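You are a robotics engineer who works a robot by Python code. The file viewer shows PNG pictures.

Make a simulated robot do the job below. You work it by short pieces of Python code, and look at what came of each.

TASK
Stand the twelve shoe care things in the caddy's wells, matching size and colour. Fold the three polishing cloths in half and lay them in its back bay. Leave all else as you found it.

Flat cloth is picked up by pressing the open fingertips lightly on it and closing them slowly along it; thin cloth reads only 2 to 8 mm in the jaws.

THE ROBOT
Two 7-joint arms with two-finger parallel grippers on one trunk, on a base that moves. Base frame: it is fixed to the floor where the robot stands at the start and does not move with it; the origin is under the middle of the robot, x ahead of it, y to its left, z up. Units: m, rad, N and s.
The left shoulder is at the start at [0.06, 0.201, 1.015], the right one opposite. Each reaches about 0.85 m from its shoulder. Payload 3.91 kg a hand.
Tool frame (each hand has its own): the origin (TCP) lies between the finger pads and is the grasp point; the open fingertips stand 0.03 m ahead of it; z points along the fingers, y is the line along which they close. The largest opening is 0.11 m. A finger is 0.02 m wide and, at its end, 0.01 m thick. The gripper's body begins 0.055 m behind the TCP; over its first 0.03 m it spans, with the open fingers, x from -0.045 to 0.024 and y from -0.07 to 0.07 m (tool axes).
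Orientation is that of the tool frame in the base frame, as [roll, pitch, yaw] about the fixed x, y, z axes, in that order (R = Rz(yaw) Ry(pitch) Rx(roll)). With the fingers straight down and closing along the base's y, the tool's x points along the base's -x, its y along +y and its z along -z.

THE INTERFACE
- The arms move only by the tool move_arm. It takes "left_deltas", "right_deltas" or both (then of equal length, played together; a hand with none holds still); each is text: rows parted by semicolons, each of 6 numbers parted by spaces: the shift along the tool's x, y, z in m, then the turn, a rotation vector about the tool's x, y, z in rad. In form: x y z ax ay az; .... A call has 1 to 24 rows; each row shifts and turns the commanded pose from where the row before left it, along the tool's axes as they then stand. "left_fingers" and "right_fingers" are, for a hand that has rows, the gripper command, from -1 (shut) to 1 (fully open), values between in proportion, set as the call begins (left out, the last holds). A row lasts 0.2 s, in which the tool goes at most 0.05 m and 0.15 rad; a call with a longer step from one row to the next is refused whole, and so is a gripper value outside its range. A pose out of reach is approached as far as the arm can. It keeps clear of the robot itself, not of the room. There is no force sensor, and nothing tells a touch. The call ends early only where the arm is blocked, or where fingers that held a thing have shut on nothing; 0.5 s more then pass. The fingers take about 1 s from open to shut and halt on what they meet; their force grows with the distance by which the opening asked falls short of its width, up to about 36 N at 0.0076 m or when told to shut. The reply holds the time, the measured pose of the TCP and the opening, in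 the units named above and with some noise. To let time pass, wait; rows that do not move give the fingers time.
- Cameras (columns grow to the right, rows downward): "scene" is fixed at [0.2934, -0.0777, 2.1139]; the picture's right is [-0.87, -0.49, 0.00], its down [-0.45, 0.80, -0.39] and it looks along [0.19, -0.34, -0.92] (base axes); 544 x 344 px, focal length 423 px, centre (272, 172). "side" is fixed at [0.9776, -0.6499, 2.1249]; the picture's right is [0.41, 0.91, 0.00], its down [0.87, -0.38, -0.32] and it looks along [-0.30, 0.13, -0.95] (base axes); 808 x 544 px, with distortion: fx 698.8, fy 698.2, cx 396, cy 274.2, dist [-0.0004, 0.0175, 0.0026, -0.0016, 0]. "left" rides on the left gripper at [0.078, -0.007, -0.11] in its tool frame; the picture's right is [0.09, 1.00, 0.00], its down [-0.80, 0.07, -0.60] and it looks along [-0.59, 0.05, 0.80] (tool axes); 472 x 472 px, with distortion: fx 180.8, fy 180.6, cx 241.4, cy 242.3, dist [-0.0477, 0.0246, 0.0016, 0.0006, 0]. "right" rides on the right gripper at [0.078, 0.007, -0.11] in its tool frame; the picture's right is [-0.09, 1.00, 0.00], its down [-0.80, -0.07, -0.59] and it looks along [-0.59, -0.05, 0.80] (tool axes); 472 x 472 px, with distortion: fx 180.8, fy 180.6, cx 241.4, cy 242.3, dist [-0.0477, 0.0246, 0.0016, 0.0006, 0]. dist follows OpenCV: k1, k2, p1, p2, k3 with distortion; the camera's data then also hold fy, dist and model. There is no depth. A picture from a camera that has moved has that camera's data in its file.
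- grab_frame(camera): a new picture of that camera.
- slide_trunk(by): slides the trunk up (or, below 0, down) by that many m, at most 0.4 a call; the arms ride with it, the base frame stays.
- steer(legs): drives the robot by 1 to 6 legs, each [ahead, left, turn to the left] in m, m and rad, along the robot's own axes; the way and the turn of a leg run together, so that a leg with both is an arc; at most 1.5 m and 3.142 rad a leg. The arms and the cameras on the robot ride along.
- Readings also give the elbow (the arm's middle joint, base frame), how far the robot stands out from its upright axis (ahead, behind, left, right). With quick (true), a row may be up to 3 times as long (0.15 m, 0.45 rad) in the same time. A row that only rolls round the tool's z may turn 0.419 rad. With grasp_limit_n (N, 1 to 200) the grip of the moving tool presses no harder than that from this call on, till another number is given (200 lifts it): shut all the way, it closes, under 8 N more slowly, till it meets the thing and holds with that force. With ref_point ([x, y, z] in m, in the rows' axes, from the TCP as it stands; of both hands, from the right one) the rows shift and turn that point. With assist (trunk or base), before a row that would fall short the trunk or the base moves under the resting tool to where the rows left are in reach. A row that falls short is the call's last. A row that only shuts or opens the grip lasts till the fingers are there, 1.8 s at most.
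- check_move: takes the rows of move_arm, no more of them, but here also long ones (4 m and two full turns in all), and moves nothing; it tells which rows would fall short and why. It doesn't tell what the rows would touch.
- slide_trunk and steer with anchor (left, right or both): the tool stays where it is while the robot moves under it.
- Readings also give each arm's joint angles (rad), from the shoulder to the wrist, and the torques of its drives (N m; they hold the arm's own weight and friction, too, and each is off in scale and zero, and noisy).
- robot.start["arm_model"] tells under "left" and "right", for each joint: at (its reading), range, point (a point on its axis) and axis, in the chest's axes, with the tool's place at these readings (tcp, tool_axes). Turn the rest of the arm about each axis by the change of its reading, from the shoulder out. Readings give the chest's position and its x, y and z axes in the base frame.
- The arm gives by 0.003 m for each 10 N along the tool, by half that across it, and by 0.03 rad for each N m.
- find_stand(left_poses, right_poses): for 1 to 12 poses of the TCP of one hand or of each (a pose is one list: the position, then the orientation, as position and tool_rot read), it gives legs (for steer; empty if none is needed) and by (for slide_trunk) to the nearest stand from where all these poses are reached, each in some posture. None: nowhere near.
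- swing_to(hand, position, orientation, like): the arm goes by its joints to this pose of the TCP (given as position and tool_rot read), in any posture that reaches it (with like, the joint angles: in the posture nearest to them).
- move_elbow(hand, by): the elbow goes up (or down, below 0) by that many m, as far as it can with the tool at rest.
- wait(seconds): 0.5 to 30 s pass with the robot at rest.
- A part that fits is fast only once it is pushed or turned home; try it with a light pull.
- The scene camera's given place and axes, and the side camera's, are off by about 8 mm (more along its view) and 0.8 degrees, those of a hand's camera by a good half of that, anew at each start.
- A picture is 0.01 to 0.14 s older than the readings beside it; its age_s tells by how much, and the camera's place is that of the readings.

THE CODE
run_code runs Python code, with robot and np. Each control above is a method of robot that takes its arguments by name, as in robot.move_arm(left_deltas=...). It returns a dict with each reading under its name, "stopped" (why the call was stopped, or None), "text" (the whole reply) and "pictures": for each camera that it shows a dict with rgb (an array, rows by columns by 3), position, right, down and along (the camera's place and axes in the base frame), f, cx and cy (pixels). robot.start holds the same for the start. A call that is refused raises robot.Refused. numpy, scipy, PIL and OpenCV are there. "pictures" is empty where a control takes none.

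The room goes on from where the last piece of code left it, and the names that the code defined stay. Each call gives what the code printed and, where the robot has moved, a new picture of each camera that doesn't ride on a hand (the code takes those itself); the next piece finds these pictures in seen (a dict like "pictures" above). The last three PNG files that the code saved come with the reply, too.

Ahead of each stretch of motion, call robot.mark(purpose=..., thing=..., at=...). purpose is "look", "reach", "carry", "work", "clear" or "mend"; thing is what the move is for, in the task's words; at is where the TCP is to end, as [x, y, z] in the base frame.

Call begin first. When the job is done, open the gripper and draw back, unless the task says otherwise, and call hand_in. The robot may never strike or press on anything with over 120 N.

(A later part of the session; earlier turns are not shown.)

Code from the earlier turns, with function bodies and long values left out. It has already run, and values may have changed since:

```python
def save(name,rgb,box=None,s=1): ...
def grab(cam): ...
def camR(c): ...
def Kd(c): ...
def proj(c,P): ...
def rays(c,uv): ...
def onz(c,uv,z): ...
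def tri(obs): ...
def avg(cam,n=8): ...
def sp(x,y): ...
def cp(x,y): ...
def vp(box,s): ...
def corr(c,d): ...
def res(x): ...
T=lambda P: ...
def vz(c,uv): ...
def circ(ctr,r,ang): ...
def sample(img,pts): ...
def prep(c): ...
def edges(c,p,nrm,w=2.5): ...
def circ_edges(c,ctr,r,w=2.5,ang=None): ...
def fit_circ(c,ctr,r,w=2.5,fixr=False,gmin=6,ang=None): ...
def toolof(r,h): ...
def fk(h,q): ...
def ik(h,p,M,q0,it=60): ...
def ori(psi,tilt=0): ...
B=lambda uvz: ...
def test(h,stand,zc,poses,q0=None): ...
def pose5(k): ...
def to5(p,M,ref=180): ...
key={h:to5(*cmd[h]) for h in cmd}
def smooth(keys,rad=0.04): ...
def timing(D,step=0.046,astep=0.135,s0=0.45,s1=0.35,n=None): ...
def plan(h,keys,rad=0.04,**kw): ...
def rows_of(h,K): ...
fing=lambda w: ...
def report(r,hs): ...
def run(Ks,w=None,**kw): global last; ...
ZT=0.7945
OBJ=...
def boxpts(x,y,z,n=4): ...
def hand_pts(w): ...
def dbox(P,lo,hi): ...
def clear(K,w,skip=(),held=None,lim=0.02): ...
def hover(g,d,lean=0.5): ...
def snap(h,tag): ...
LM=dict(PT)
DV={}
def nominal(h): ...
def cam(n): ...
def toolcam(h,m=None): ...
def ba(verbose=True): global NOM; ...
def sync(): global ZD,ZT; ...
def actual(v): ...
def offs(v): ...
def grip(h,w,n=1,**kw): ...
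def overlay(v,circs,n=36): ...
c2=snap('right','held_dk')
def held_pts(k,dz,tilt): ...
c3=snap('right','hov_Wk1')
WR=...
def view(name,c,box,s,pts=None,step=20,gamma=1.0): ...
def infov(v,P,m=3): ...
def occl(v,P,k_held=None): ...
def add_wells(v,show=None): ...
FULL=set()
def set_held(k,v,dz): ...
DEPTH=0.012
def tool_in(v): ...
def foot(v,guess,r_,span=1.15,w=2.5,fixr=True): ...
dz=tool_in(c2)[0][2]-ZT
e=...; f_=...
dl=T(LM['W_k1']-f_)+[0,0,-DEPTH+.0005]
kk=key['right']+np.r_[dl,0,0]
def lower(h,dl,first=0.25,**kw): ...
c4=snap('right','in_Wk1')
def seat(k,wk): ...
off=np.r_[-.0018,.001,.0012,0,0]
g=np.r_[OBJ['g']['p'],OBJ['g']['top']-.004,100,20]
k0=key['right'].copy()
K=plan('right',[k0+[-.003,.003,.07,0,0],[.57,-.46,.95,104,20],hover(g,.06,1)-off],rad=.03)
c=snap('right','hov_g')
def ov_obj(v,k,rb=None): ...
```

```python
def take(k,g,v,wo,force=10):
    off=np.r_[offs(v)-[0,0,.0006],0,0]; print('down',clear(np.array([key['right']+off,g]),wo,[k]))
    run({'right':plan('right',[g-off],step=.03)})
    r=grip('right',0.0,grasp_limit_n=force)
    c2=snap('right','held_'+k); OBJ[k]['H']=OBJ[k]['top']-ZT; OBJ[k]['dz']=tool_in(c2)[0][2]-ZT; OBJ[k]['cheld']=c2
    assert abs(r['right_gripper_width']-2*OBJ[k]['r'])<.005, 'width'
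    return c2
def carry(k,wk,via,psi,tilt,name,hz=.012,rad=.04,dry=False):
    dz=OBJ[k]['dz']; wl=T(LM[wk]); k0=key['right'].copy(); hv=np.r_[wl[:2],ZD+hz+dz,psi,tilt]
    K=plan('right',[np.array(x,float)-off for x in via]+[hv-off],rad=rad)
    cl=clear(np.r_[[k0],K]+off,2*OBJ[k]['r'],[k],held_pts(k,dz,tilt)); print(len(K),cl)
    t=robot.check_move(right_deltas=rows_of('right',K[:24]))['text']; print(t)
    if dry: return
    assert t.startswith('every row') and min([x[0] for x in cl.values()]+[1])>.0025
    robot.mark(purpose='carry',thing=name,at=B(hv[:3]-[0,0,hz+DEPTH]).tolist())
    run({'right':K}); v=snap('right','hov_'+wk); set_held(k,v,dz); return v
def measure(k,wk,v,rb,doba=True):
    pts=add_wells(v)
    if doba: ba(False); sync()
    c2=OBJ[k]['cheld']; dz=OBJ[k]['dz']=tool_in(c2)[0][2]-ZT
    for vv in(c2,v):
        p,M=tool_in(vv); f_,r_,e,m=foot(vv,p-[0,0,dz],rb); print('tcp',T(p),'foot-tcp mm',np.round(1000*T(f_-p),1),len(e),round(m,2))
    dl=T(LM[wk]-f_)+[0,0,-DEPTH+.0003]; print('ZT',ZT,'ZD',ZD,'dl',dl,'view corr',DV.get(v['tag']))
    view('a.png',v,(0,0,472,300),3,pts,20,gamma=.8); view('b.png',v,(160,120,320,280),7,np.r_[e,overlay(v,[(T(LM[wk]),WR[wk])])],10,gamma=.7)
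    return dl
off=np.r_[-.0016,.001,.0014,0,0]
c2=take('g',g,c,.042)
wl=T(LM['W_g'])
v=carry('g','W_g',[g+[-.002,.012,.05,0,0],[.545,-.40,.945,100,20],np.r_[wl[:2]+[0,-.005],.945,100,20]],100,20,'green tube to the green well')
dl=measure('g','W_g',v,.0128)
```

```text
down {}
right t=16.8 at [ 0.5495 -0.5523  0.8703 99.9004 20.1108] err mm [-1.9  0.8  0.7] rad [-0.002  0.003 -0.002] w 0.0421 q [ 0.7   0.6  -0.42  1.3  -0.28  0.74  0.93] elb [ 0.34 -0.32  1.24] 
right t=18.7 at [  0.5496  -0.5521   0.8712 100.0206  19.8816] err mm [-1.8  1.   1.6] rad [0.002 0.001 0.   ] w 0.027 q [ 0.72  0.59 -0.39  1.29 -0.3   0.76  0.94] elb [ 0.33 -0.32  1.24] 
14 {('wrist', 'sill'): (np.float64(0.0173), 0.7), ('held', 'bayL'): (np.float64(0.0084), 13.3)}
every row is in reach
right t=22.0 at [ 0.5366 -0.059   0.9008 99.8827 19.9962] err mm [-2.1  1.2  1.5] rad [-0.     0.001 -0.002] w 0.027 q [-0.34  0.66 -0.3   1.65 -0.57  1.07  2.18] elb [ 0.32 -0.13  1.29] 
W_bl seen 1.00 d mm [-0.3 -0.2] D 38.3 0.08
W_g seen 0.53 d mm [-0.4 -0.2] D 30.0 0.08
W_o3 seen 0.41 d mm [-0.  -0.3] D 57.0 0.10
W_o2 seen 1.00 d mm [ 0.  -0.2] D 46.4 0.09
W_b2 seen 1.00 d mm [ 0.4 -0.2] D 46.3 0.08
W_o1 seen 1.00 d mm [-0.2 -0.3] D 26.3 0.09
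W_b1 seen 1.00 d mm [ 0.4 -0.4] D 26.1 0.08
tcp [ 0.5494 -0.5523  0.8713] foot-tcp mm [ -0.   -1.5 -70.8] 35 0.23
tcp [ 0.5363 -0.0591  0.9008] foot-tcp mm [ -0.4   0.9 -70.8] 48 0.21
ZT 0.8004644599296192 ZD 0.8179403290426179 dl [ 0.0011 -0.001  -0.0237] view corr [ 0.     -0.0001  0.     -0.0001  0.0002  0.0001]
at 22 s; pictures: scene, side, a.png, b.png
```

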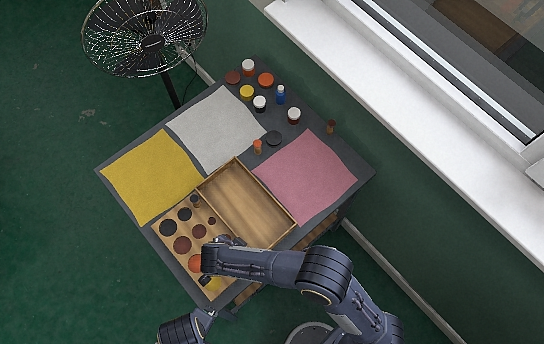

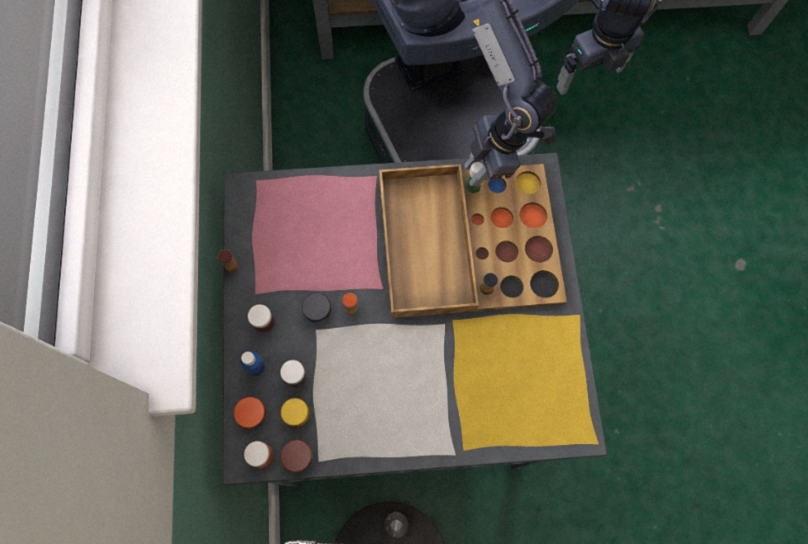

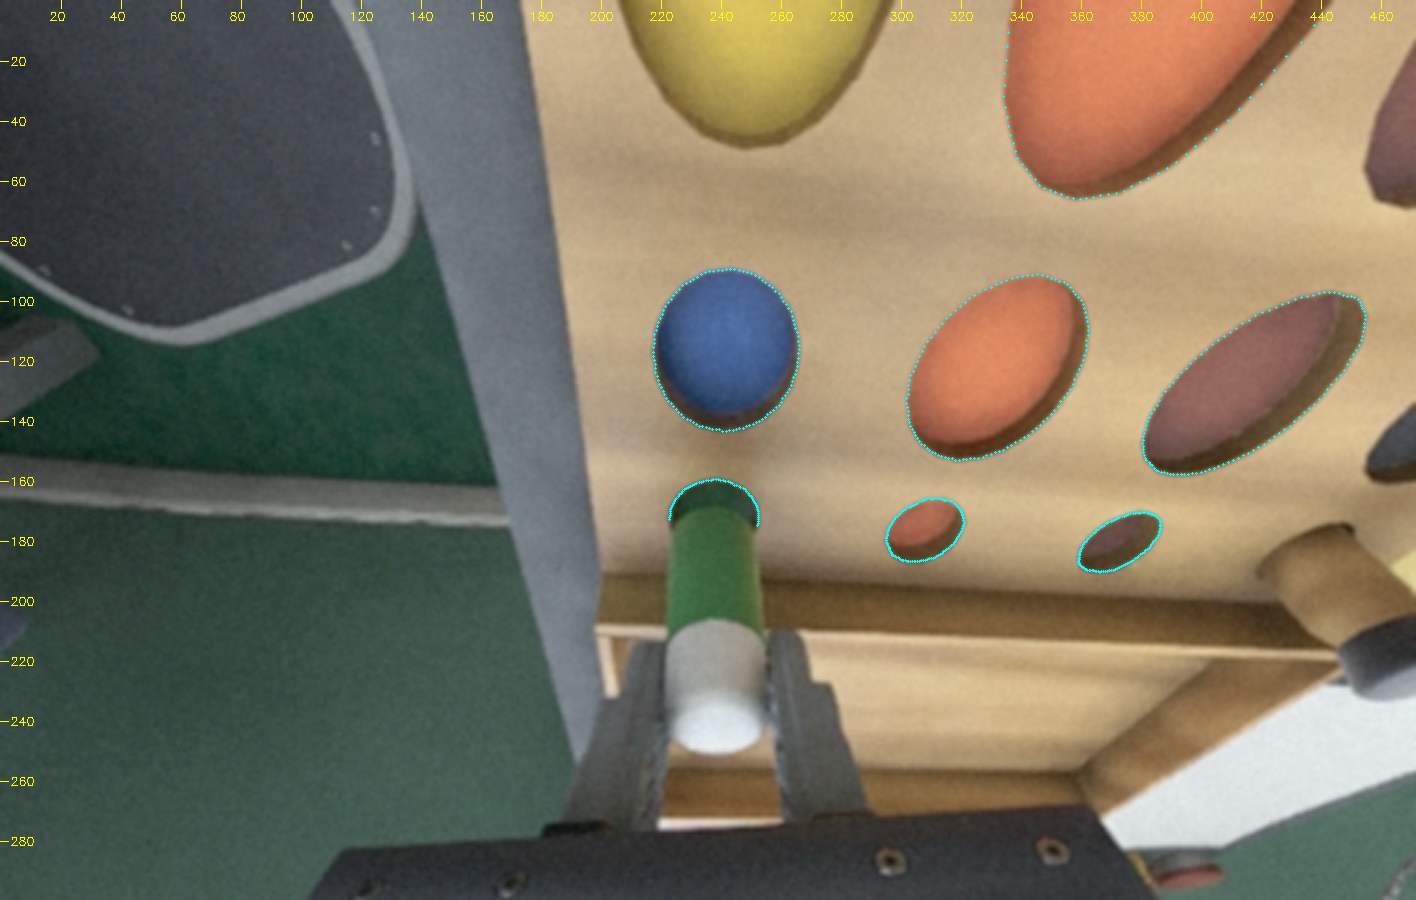

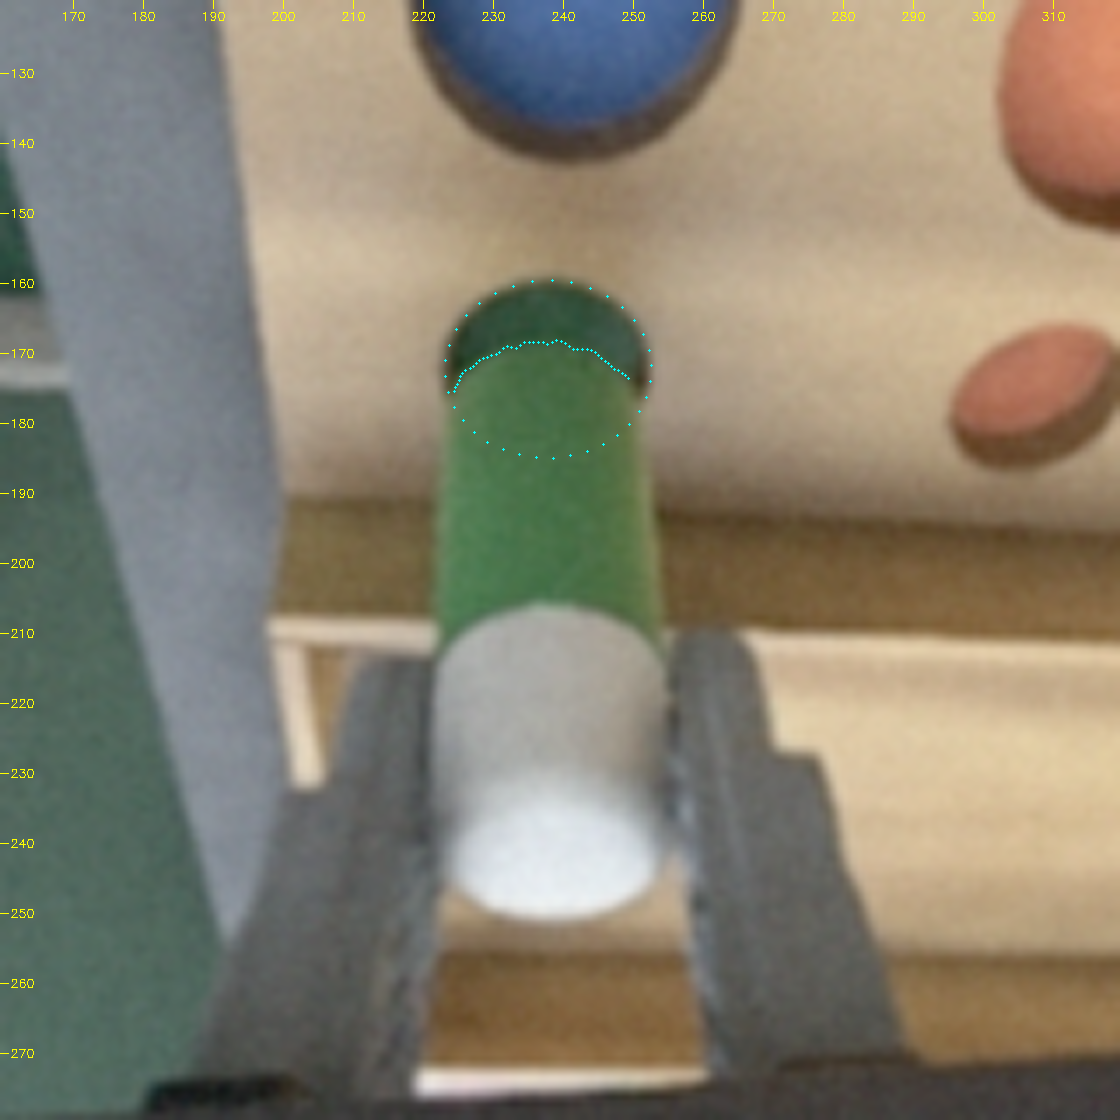

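```python
r=lower('right',[.0008,-.0005,-.0235])
c4=snap('right','in_Wg')
view('b.png',c4,(180,130,300,270),7,None,10,gamma=.7)
```

```text
right t=23.1 at [ 0.5375 -0.0595  0.8809 99.9059 19.9962] err mm [-2.   1.2  5.1] rad [-0.     0.    -0.002] w 0.027 q [-0.33  0.7  -0.31  1.66 -0.58  1.02  2.2 ] elb [ 0.33 -0.12  1.28]
at 23 s; pictures: scene, side, b.png
```

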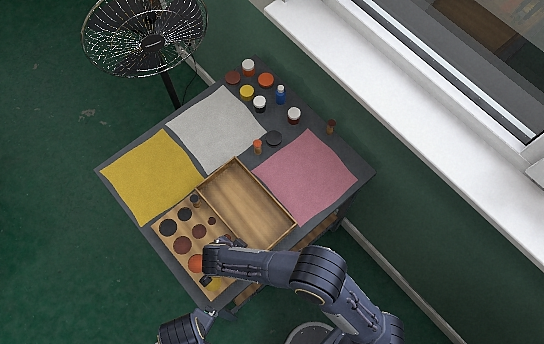

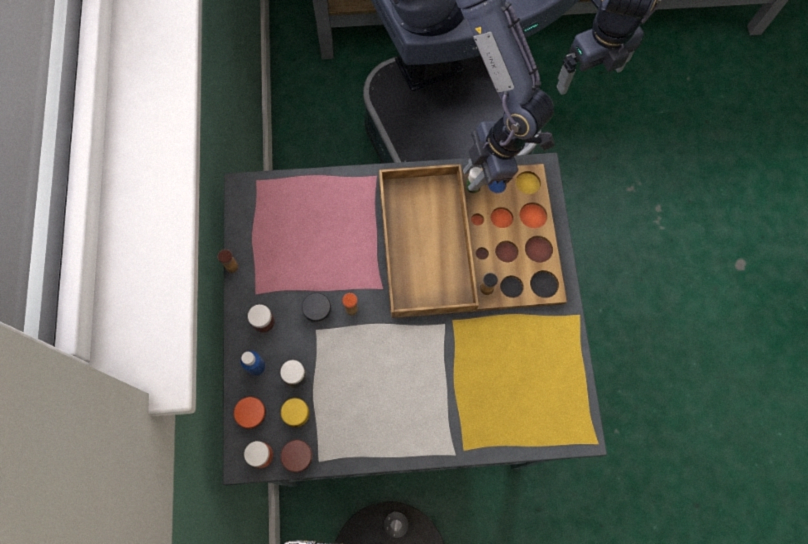

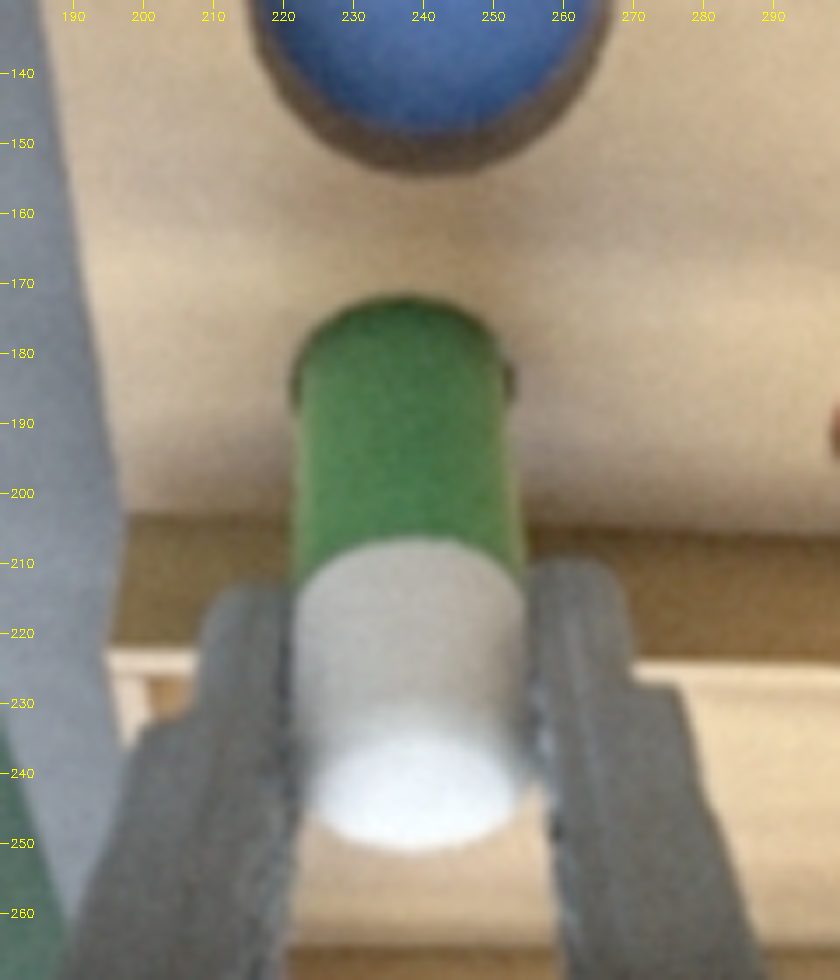

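```python
def depths(v,ks):
    cc=cam(v); cc['_sp']=prep(v)
    for k in ks:
        dirn=LM[k]-cc['position']; a0=np.arctan2(dirn[1],dirn[0]); ang=a0+np.linspace(-.6,.6,25); ds=np.arange(-.004,.018,.0002)
        s_=np.array([sample(cc['_sp'],proj(cc,circ(LM[k]-[0,0,d_],WR[k],ang))).mean(0) for d_ in ds]); g_=np.linalg.norm(np.gradient(s_,axis=0),axis=1)
        m=ds>.004; print(k,'rim %.4f floor %.4f'%(ds[~m][g_[~m].argmax()],ds[m][g_[m].argmax()]))
depths(v,['W_bl','W_o2','W_b2','W_o1','W_b1']); depths(c3,['W_k2','W_b1','W_b2','W_k3','W_o1'])
DEPTH=.008; seat('g','W_g')
robot.mark(purpose='clear',thing='green tube',at=B(key['right'][:3]+[0,0,.05]).tolist())
r=grip('right',.038)
g=np.r_[OBJ['db']['p'],OBJ['db']['top']+.0005,115,24]; k0=key['right'].copy()
K=plan('right',[k0+[0,.003,.075,0,0],[.64,-.45,.95,113,24],hover(g,.055,1)-off],rad=.03)
print(len(K),clear(np.r_[[k0],K]+off,.04,['g']),clear(K[1:]+off,.044),clear(g,.044,['db']))
print(robot.check_move(right_deltas=rows_of('right',np.r_[K,[g-off]]))['text'])
robot.mark(purpose='reach',thing='brown dauber (shoe care thing)',at=B(g[:3]).tolist())
r=run({'right':K},{'right':.042})
c=snap('right','hov_db'); print(offs(c))
view('a.png',c,(160,120,400,280),6,np.r_[ov_obj(c,'jb'),ov_obj(c,'db',.011)],10,gamma=.6)
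```

```text
W_bl rim -0.0002 floor 0.0088
W_o2 rim 0.0000 floor 0.0092
W_b2 rim 0.0000 floor 0.0096
W_o1 rim 0.0000 floor 0.0094
W_b1 rim 0.0000 floor 0.0092
W_k2 rim 0.0000 floor 0.0110
W_b1 rim 0.0000 floor 0.0084
W_b2 rim -0.0002 floor 0.0138
W_k3 rim -0.0002 floor 0.0106
W_o1 rim 0.0000 floor 0.0094
right t=24.0 at [ 0.5373 -0.0588  0.8777 99.8827 19.9962] err mm [-2.2  1.9  1.9] rad [-0.     0.001 -0.002] w 0.0381 q [-0.33  0.71 -0.31  1.66 -0.58  1.01  2.2 ] elb [ 0.33 -0.12  1.28] 
14 {('finger', 'bayL'): (np.float64(0.009), 0.0), ('finger', 'bayN'): (np.float64(0.0106), 0.0)} {} {('finger', 'wall'): (np.float64(0.0135), 0.0)}
every row is in reach
right t=27.2 at [  0.6618  -0.5366   0.9224 114.9457  23.8923] err mm [-2.5  0.8  0.9] rad [ 0.001  0.002 -0.001] w 0.0421 q [ 0.68  0.72 -0.28  0.9  -0.34  0.94  0.76] elb [ 0.36 -0.31  1.2 ] 
[-0.0026  0.0008  0.001 ]
at 27 s; pictures: scene, side, a.png
```

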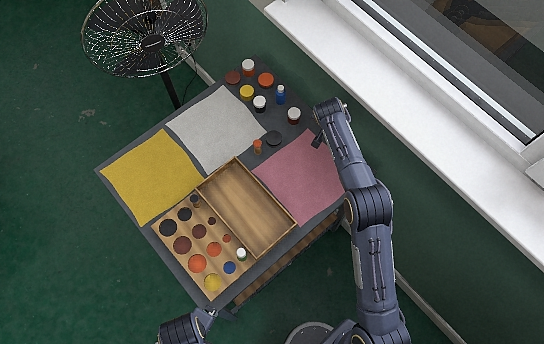

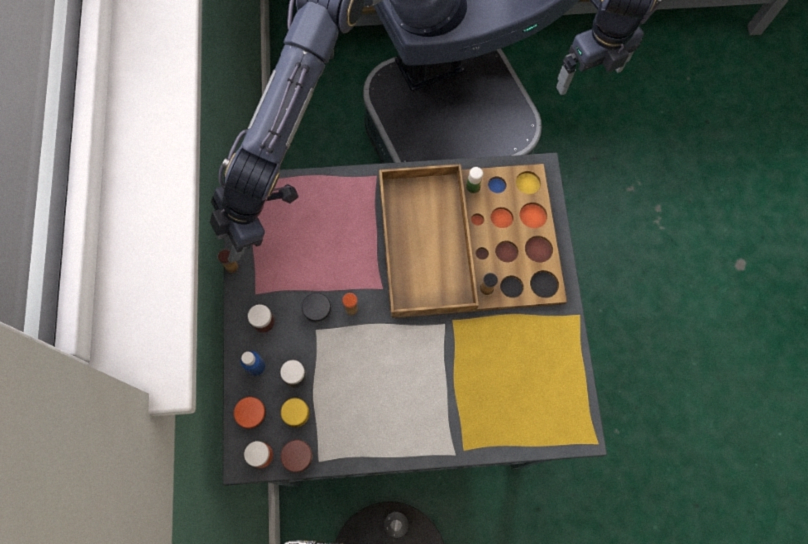

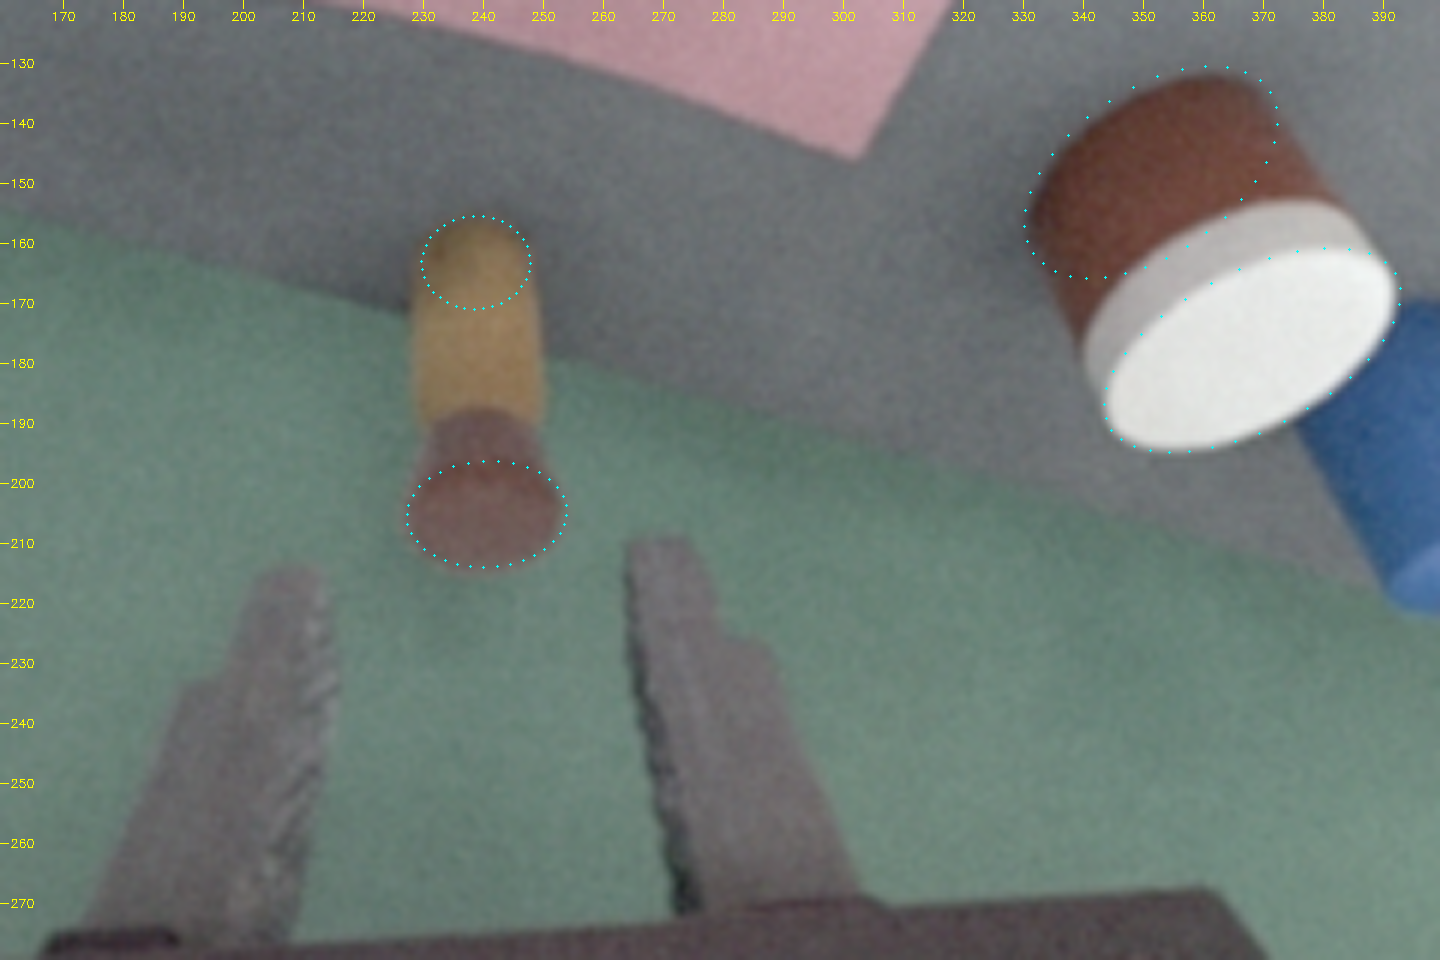

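```python
DEPTH=.0087
for k in('dk','g'): OBJ[k]['bot']=ZD-DEPTH; OBJ[k]['top']=ZD-DEPTH+OBJ[k]['H']
c2=take('db',g,c,.042)
wl=T(LM['W_b1'])
v=carry('db','W_b1',[g+[-.006,.018,.045,0,0],[.665,-.40,.94,115,24],np.r_[wl[:2]+[0,-.005],.94,115,24]],115,24,'brown dauber to the small brown well')
dl=measure('db','W_b1',v,.0113)
```

```text
down {('finger', 'wall'): (np.float64(0.014), 1.0)}
right t=28.4 at [  0.6734  -0.5588   0.8692 114.9454  24.1215] err mm [-2.3  0.6  1.7] rad [-0.003  0.    -0.001] w 0.0421 q [ 0.75  0.86 -0.27  0.79 -0.3   0.9   0.74] elb [ 0.38 -0.33  1.16] 
right t=29.9 at [  0.6735  -0.5587   0.8687 114.8535  23.7777] err mm [-2.2  0.7  1.2] rad [ 0.001  0.006 -0.003] w 0.0273 q [ 0.75  0.87 -0.27  0.78 -0.3   0.91  0.73] elb [ 0.38 -0.33  1.16] 
14 {('finger', 'wall'): (np.float64(0.0173), 0.0), ('held', 'bayL'): (np.float64(0.0092), 13.3)}
every row is in reach
right t=33.1 at [  0.6847  -0.0571   0.8982 114.899   24.0069] err mm [-1.7  1.7  1.3] rad [-0.001  0.003 -0.002] w 0.0273 q [-0.2   0.96 -0.34  1.07 -0.54  1.16  1.71] elb [ 0.39 -0.09  1.22] 
W_k3 seen 0.56 d mm [0.2 0. ] D 57.0 0.08
W_o2 seen 1.00 d mm [0.  0.1] D 46.4 0.08
W_b2 seen 1.00 d mm [0.1 0.1] D 46.3 0.10
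W_k2 seen 1.00 d mm [0.2 0.1] D 46.1 0.09
W_o1 seen 1.00 d mm [-0.2  0. ] D 26.4 0.07
W_b1 seen 0.44 d mm [0.1 0. ] D 26.2 0.09
tcp [ 0.6735 -0.5586  0.8688] foot-tcp mm [ -0.4  -0.3 -68.4] 46 0.28
tcp [ 0.6846 -0.0571  0.8982] foot-tcp mm [ -0.4  -0.2 -68.4] 46 0.15
ZT 0.8004567783471881 ZD 0.8179438937745749 dl [ 0.0006 -0.0004 -0.0202] view corr [-0.     -0.0001  0.0001 -0.     -0.0002  0.0002]
at 33 s; pictures: scene, side, a.png, b.png
```

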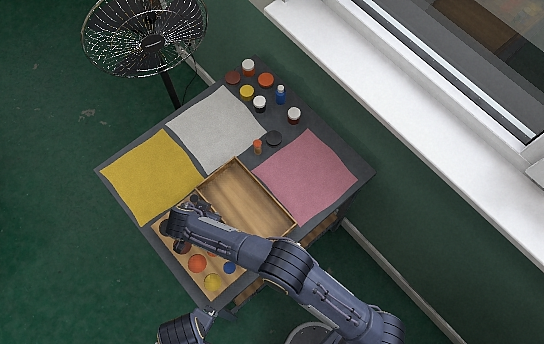

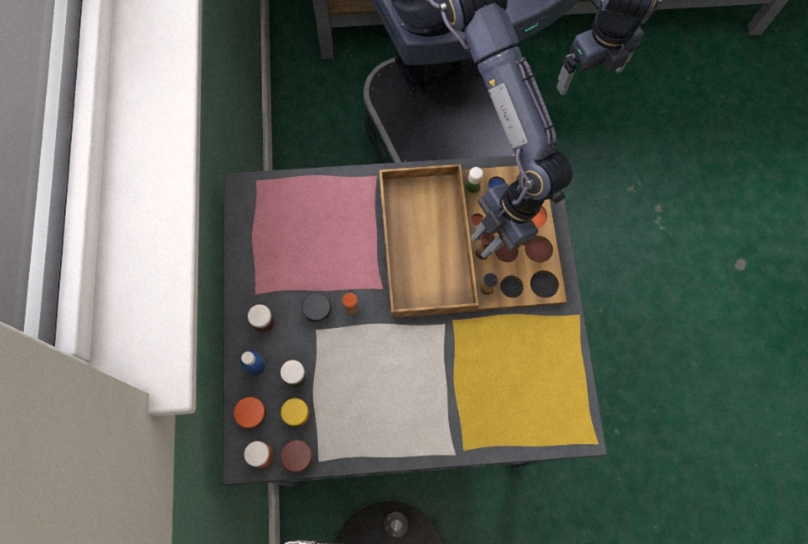

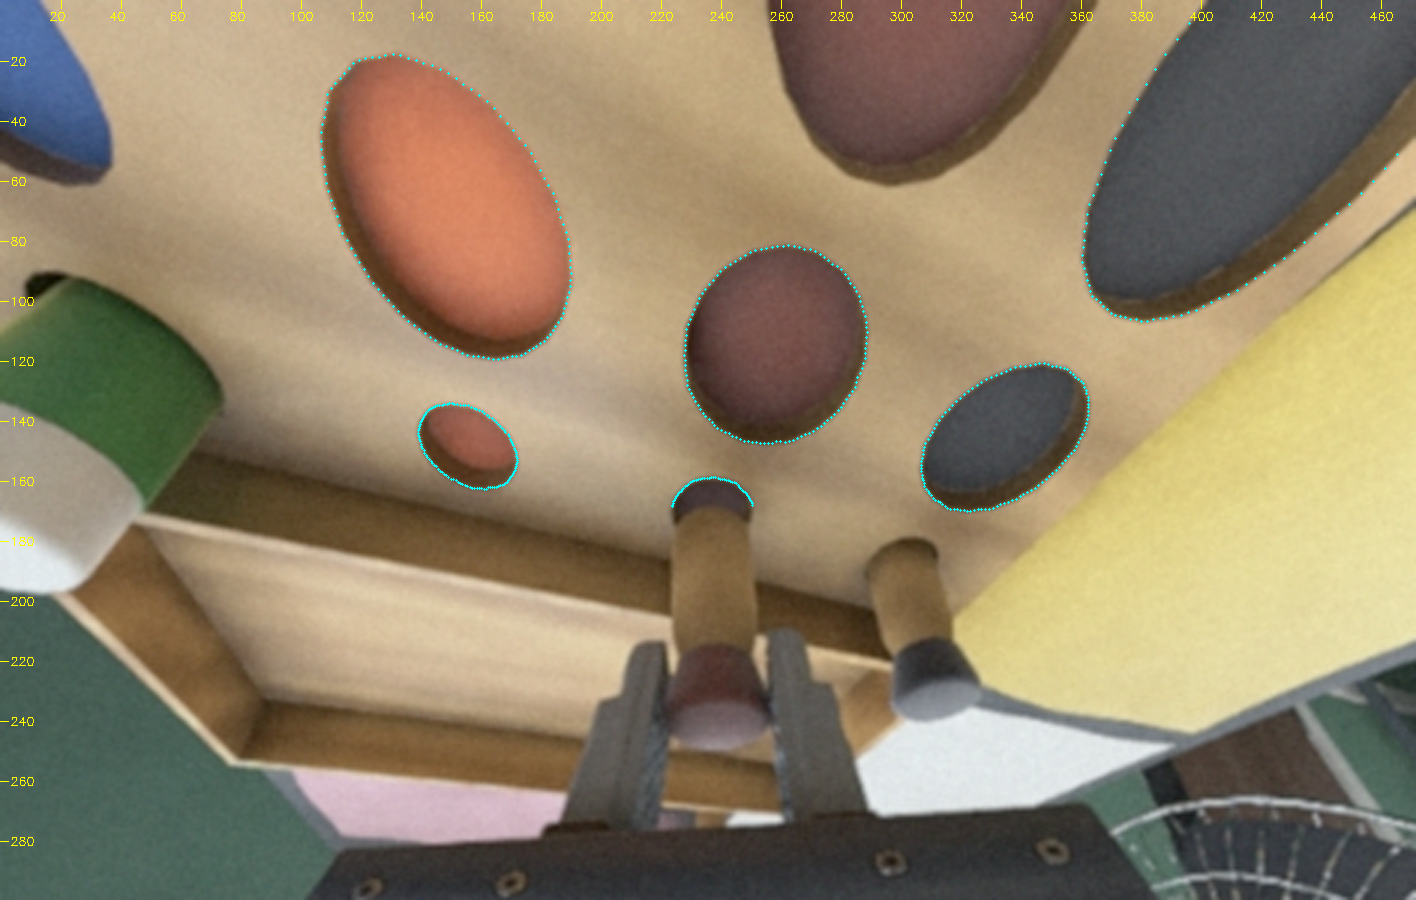

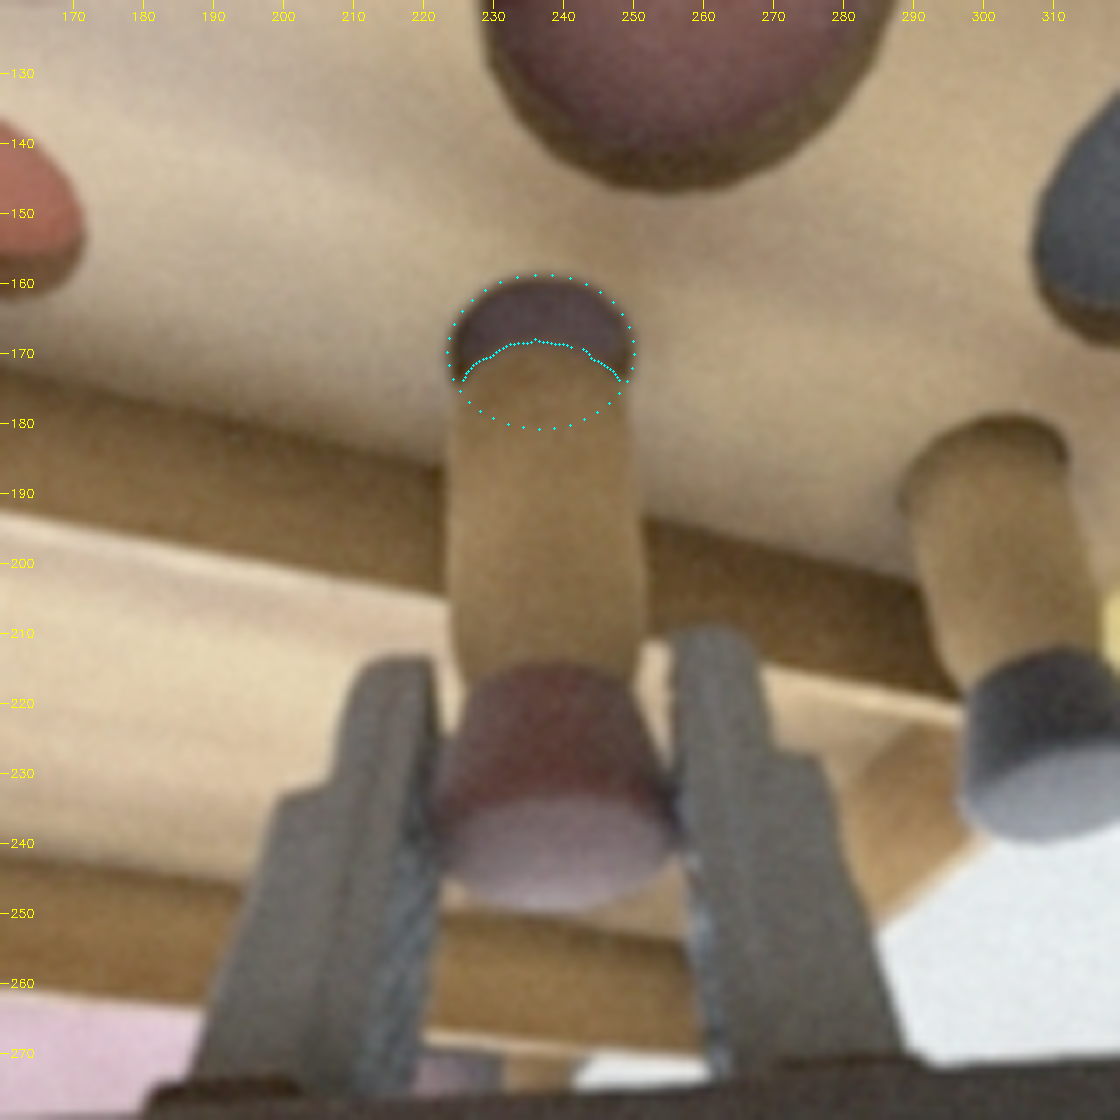

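```python
def put(k,wk,v,dl,wo,name):
    e0=offs(v); r=lower('right',dl); c4=snap('right','in_'+wk); e1=offs(c4); print('push mm',np.round((e1-e0)*1000,1))
    view('in.png',c4,(160,120,320,280),5,None,10,gamma=.7)
    assert (e1-e0)[2]<.0035, 'not seated'
    seat(k,wk); robot.mark(purpose='clear',thing=name,at=B(key['right'][:3]+[0,0,.06]).tolist()); grip('right',wo)
def reach(k,g,via,w0,wo,name,prev,hd=.055,rad=.03,dry=False):
    k0=key['right'].copy(); K=plan('right',[np.array(x,float) for x in via]+[hover(g,hd,1)-off],rad=rad)
    cl=clear(np.r_[[k0],K[:1]]+off,w0,[prev]); cl2=clear(K[1:]+off,max(w0,wo)); cl3=clear(np.array([K[-1]+off,g]),wo,[k]); print(len(K),cl,cl2,cl3)
    t=robot.check_move(right_deltas=rows_of('right',np.r_[K,[g-off]][-24:]))['text']; print(t)
    if dry: return
    assert t.startswith('every row') and min([x[0] for c_ in(cl,cl2,cl3) for x in c_.values()]+[1])>.002
    robot.mark(purpose='reach',thing=name,at=B(g[:3]).tolist())
    run({'right':K},{'right':wo}); c=snap('right','hov_'+k); print(offs(c))
    view('a.png',c,(120,70,370,280),5,np.concatenate([ov_obj(c,n) for n in OBJ if infov(cam(c),B([*OBJ[n]['p'],OBJ[n]['top']]),20)[0]]),10,gamma=.6); return c
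put('db','W_b1',v,[.0005,-.0005,-.0203],.038,'brown dauber')
off=np.r_[-.0019,.0012,.0014,0,0]
g=np.r_[OBJ['do']['p'],OBJ['do']['top']+.0005,150,22]; k0=key['right'].copy()
c=reach('do',g,[k0+[-.005,.008,.07,0,0],[.735,-.24,.945,142,22]],.038,.042,'orange dauber (shoe care thing)','db')
```

```text
right t=34.4 at [  0.6847  -0.0576   0.8783 114.8993  23.8923] err mm [-2.2  1.6  1.7] rad [ 0.     0.004 -0.002] w 0.0273 q [-0.19  0.98 -0.34  1.09 -0.54  1.12  1.73] elb [ 0.39 -0.09  1.21] 
push mm [-0.6 -0.   0.4]
right t=35.1 at [  0.6849  -0.0585   0.8783 115.0139  23.8923] err mm [-2.   0.8  1.7] rad [0.    0.004 0.   ] w 0.0384 q [-0.19  0.98 -0.34  1.09 -0.54  1.12  1.73] elb [ 0.39 -0.09  1.21] 
9 {('finger', 'bayL'): (np.float64(0.0079), 0.0)} {} {('finger', 'tk'): (np.float64(0.0155), 1.0)}
every row is in reach
right t=37.4 at [  0.7574  -0.3148   0.9224 149.7991  21.887 ] err mm [-2.2  0.7  0.9] rad [-0.002  0.003 -0.004] w 0.0423 q [ 0.41  0.79 -0.1   0.92 -0.46  0.94  0.55] elb [ 0.39 -0.25  1.21] 
[-0.0023  0.0009  0.0009]
at 37 s; pictures: scene, side, in.png, a.png
```

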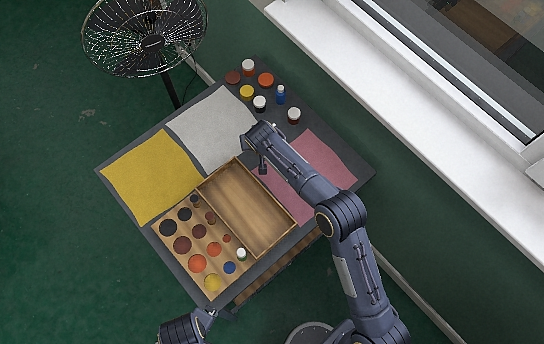

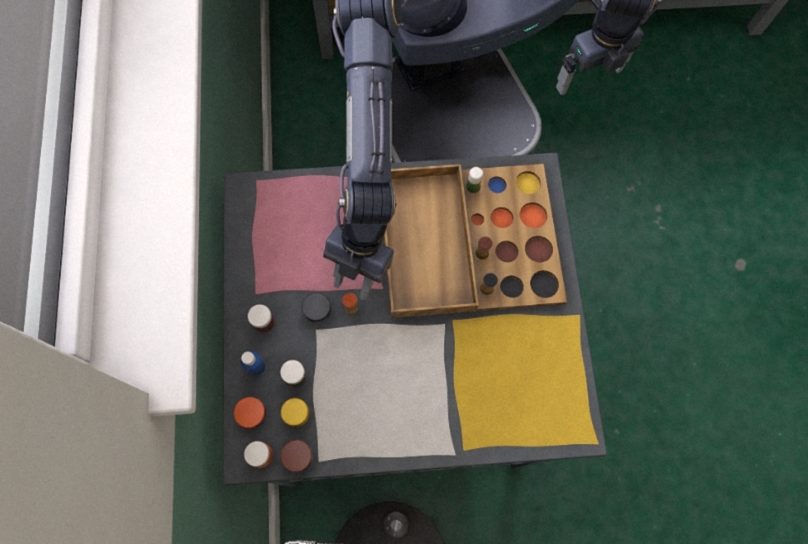

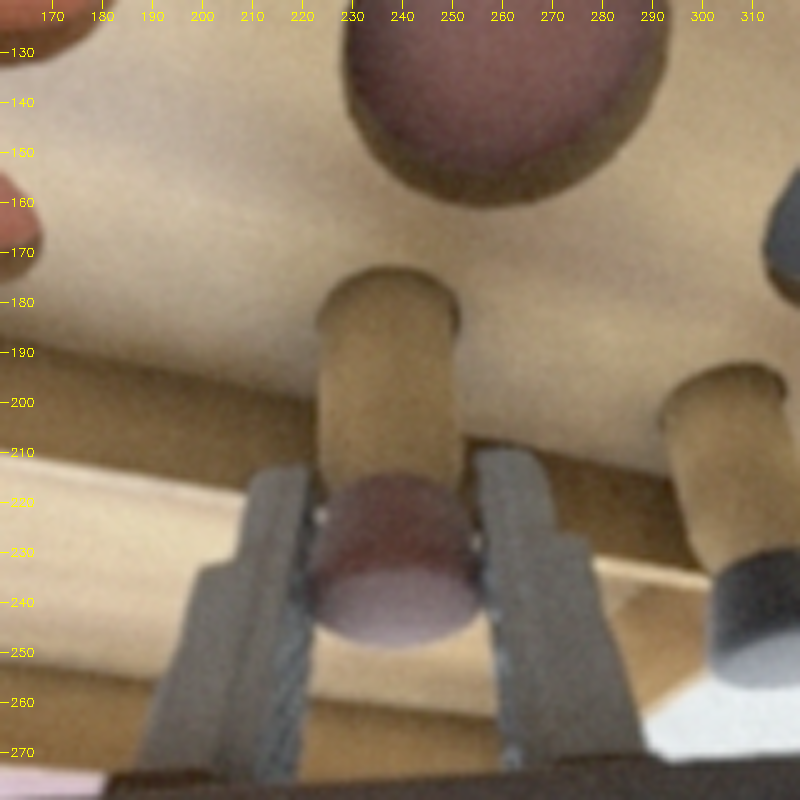

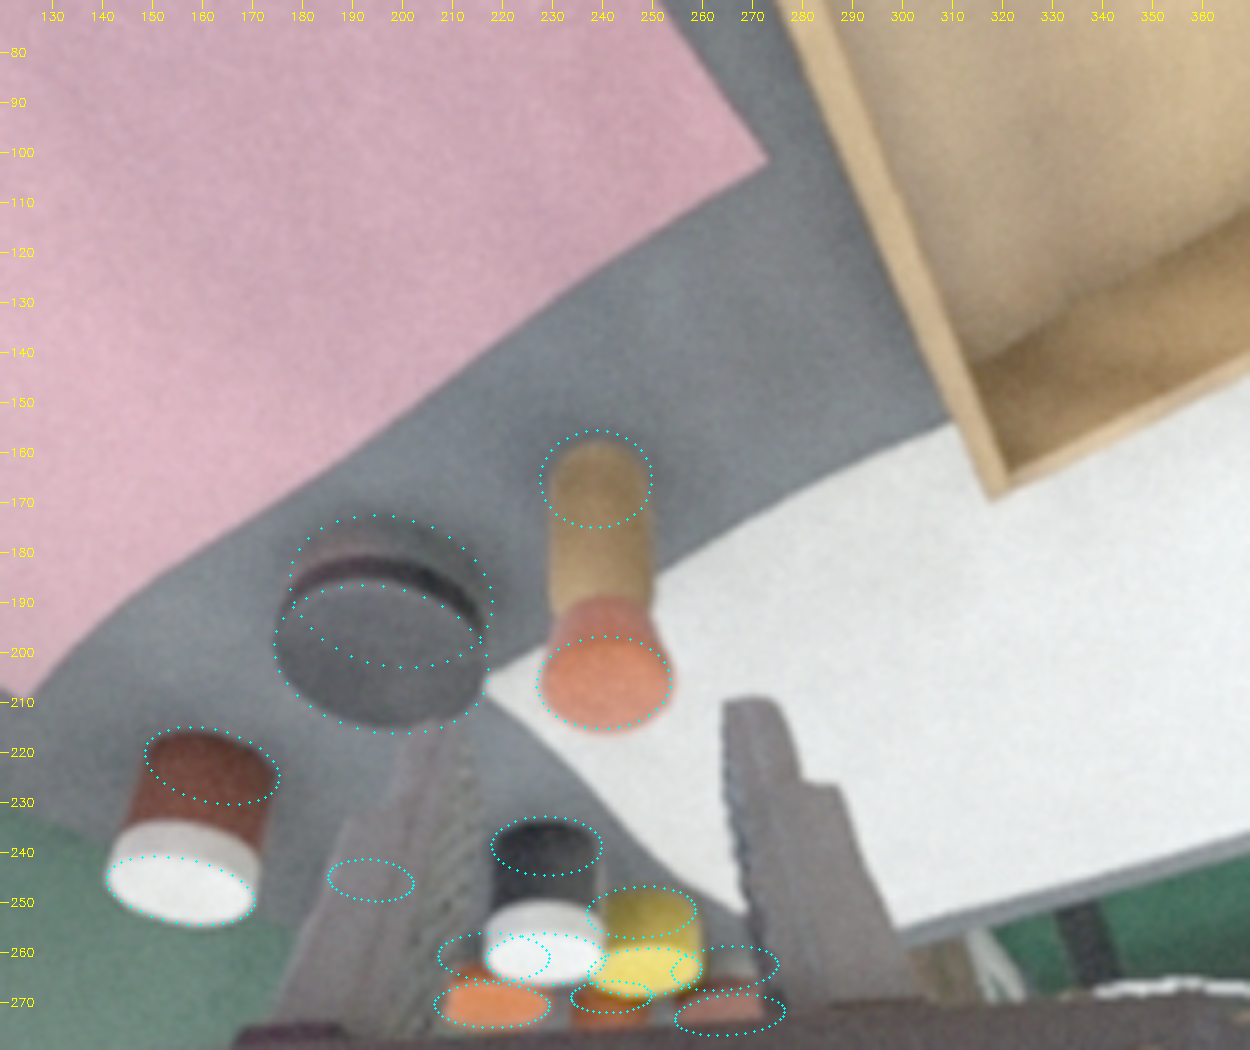

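```python
c2=take('do',g+[.0003,0,0,0,0],c,.042)
wl=T(LM['W_o1'])
v=carry('do','W_o1',[g+[-.012,.008,.072,-3,0],[.635,-.17,.945,115,22],np.r_[wl[:2]+[0,-.005],.945,105,22]],105,22,'orange dauber to the small orange well')
dl=measure('do','W_o1',v,.0113,False)
```

```text
down {('finger', 'tk'): (np.float64(0.0155), 1.0)}
right t=38.5 at [  0.777   -0.3254   0.8688 149.7991  21.887 ] err mm [-2.6  0.9  1.1] rad [-0.002  0.003 -0.004] w 0.0423 q [ 0.46  0.92 -0.1   0.82 -0.44  0.89  0.53] elb [ 0.42 -0.26  1.16] 
right t=40.3 at [  0.7772  -0.3257   0.8694 149.8988  22.1162] err mm [-2.4  0.6  1.7] rad [-0.002 -0.001 -0.002] w 0.0272 q [ 0.46  0.92 -0.1   0.82 -0.44  0.88  0.53] elb [ 0.42 -0.26  1.16] 
11 {('held', 'bayL'): (np.float64(0.0087), 10.3)}
every row is in reach
right t=43.1 at [  0.6104  -0.0589   0.8991 104.8717  22.0016] err mm [-2.4  0.8  1.7] rad [-0.002  0.006 -0.002] w 0.0272 q [-0.28  0.82 -0.34  1.36 -0.54  1.13  1.97] elb [ 0.35 -0.1   1.26] 
W_bl seen 1.00 d mm [-0.  0.] D 38.3 0.07
W_b3 seen 0.45 d mm [ 0.  -0.2] D 57.0 0.08
W_o2 seen 1.00 d mm [0. 0.] D 46.3 0.09
W_b2 seen 1.00 d mm [-0.1 -0. ] D 46.2 0.08
W_k2 seen 1.00 d mm [0. 0.] D 46.0 0.08
W_o1 seen 0.48 d mm [-0.1  0.2] D 26.2 0.05
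tcp [ 0.7771 -0.3255  0.8693] foot-tcp mm [  1.4  -0.6 -68.9] 50 0.11
tcp [ 0.6103 -0.059   0.8992] foot-tcp mm [  0.3  -1.4 -68.9] 44 0.19
ZT 0.8004567783471881 ZD 0.8179438937745749 dl [ 0.0003  0.0018 -0.0208] view corr None
at 43 s; pictures: scene, side, a.png, b.png
```

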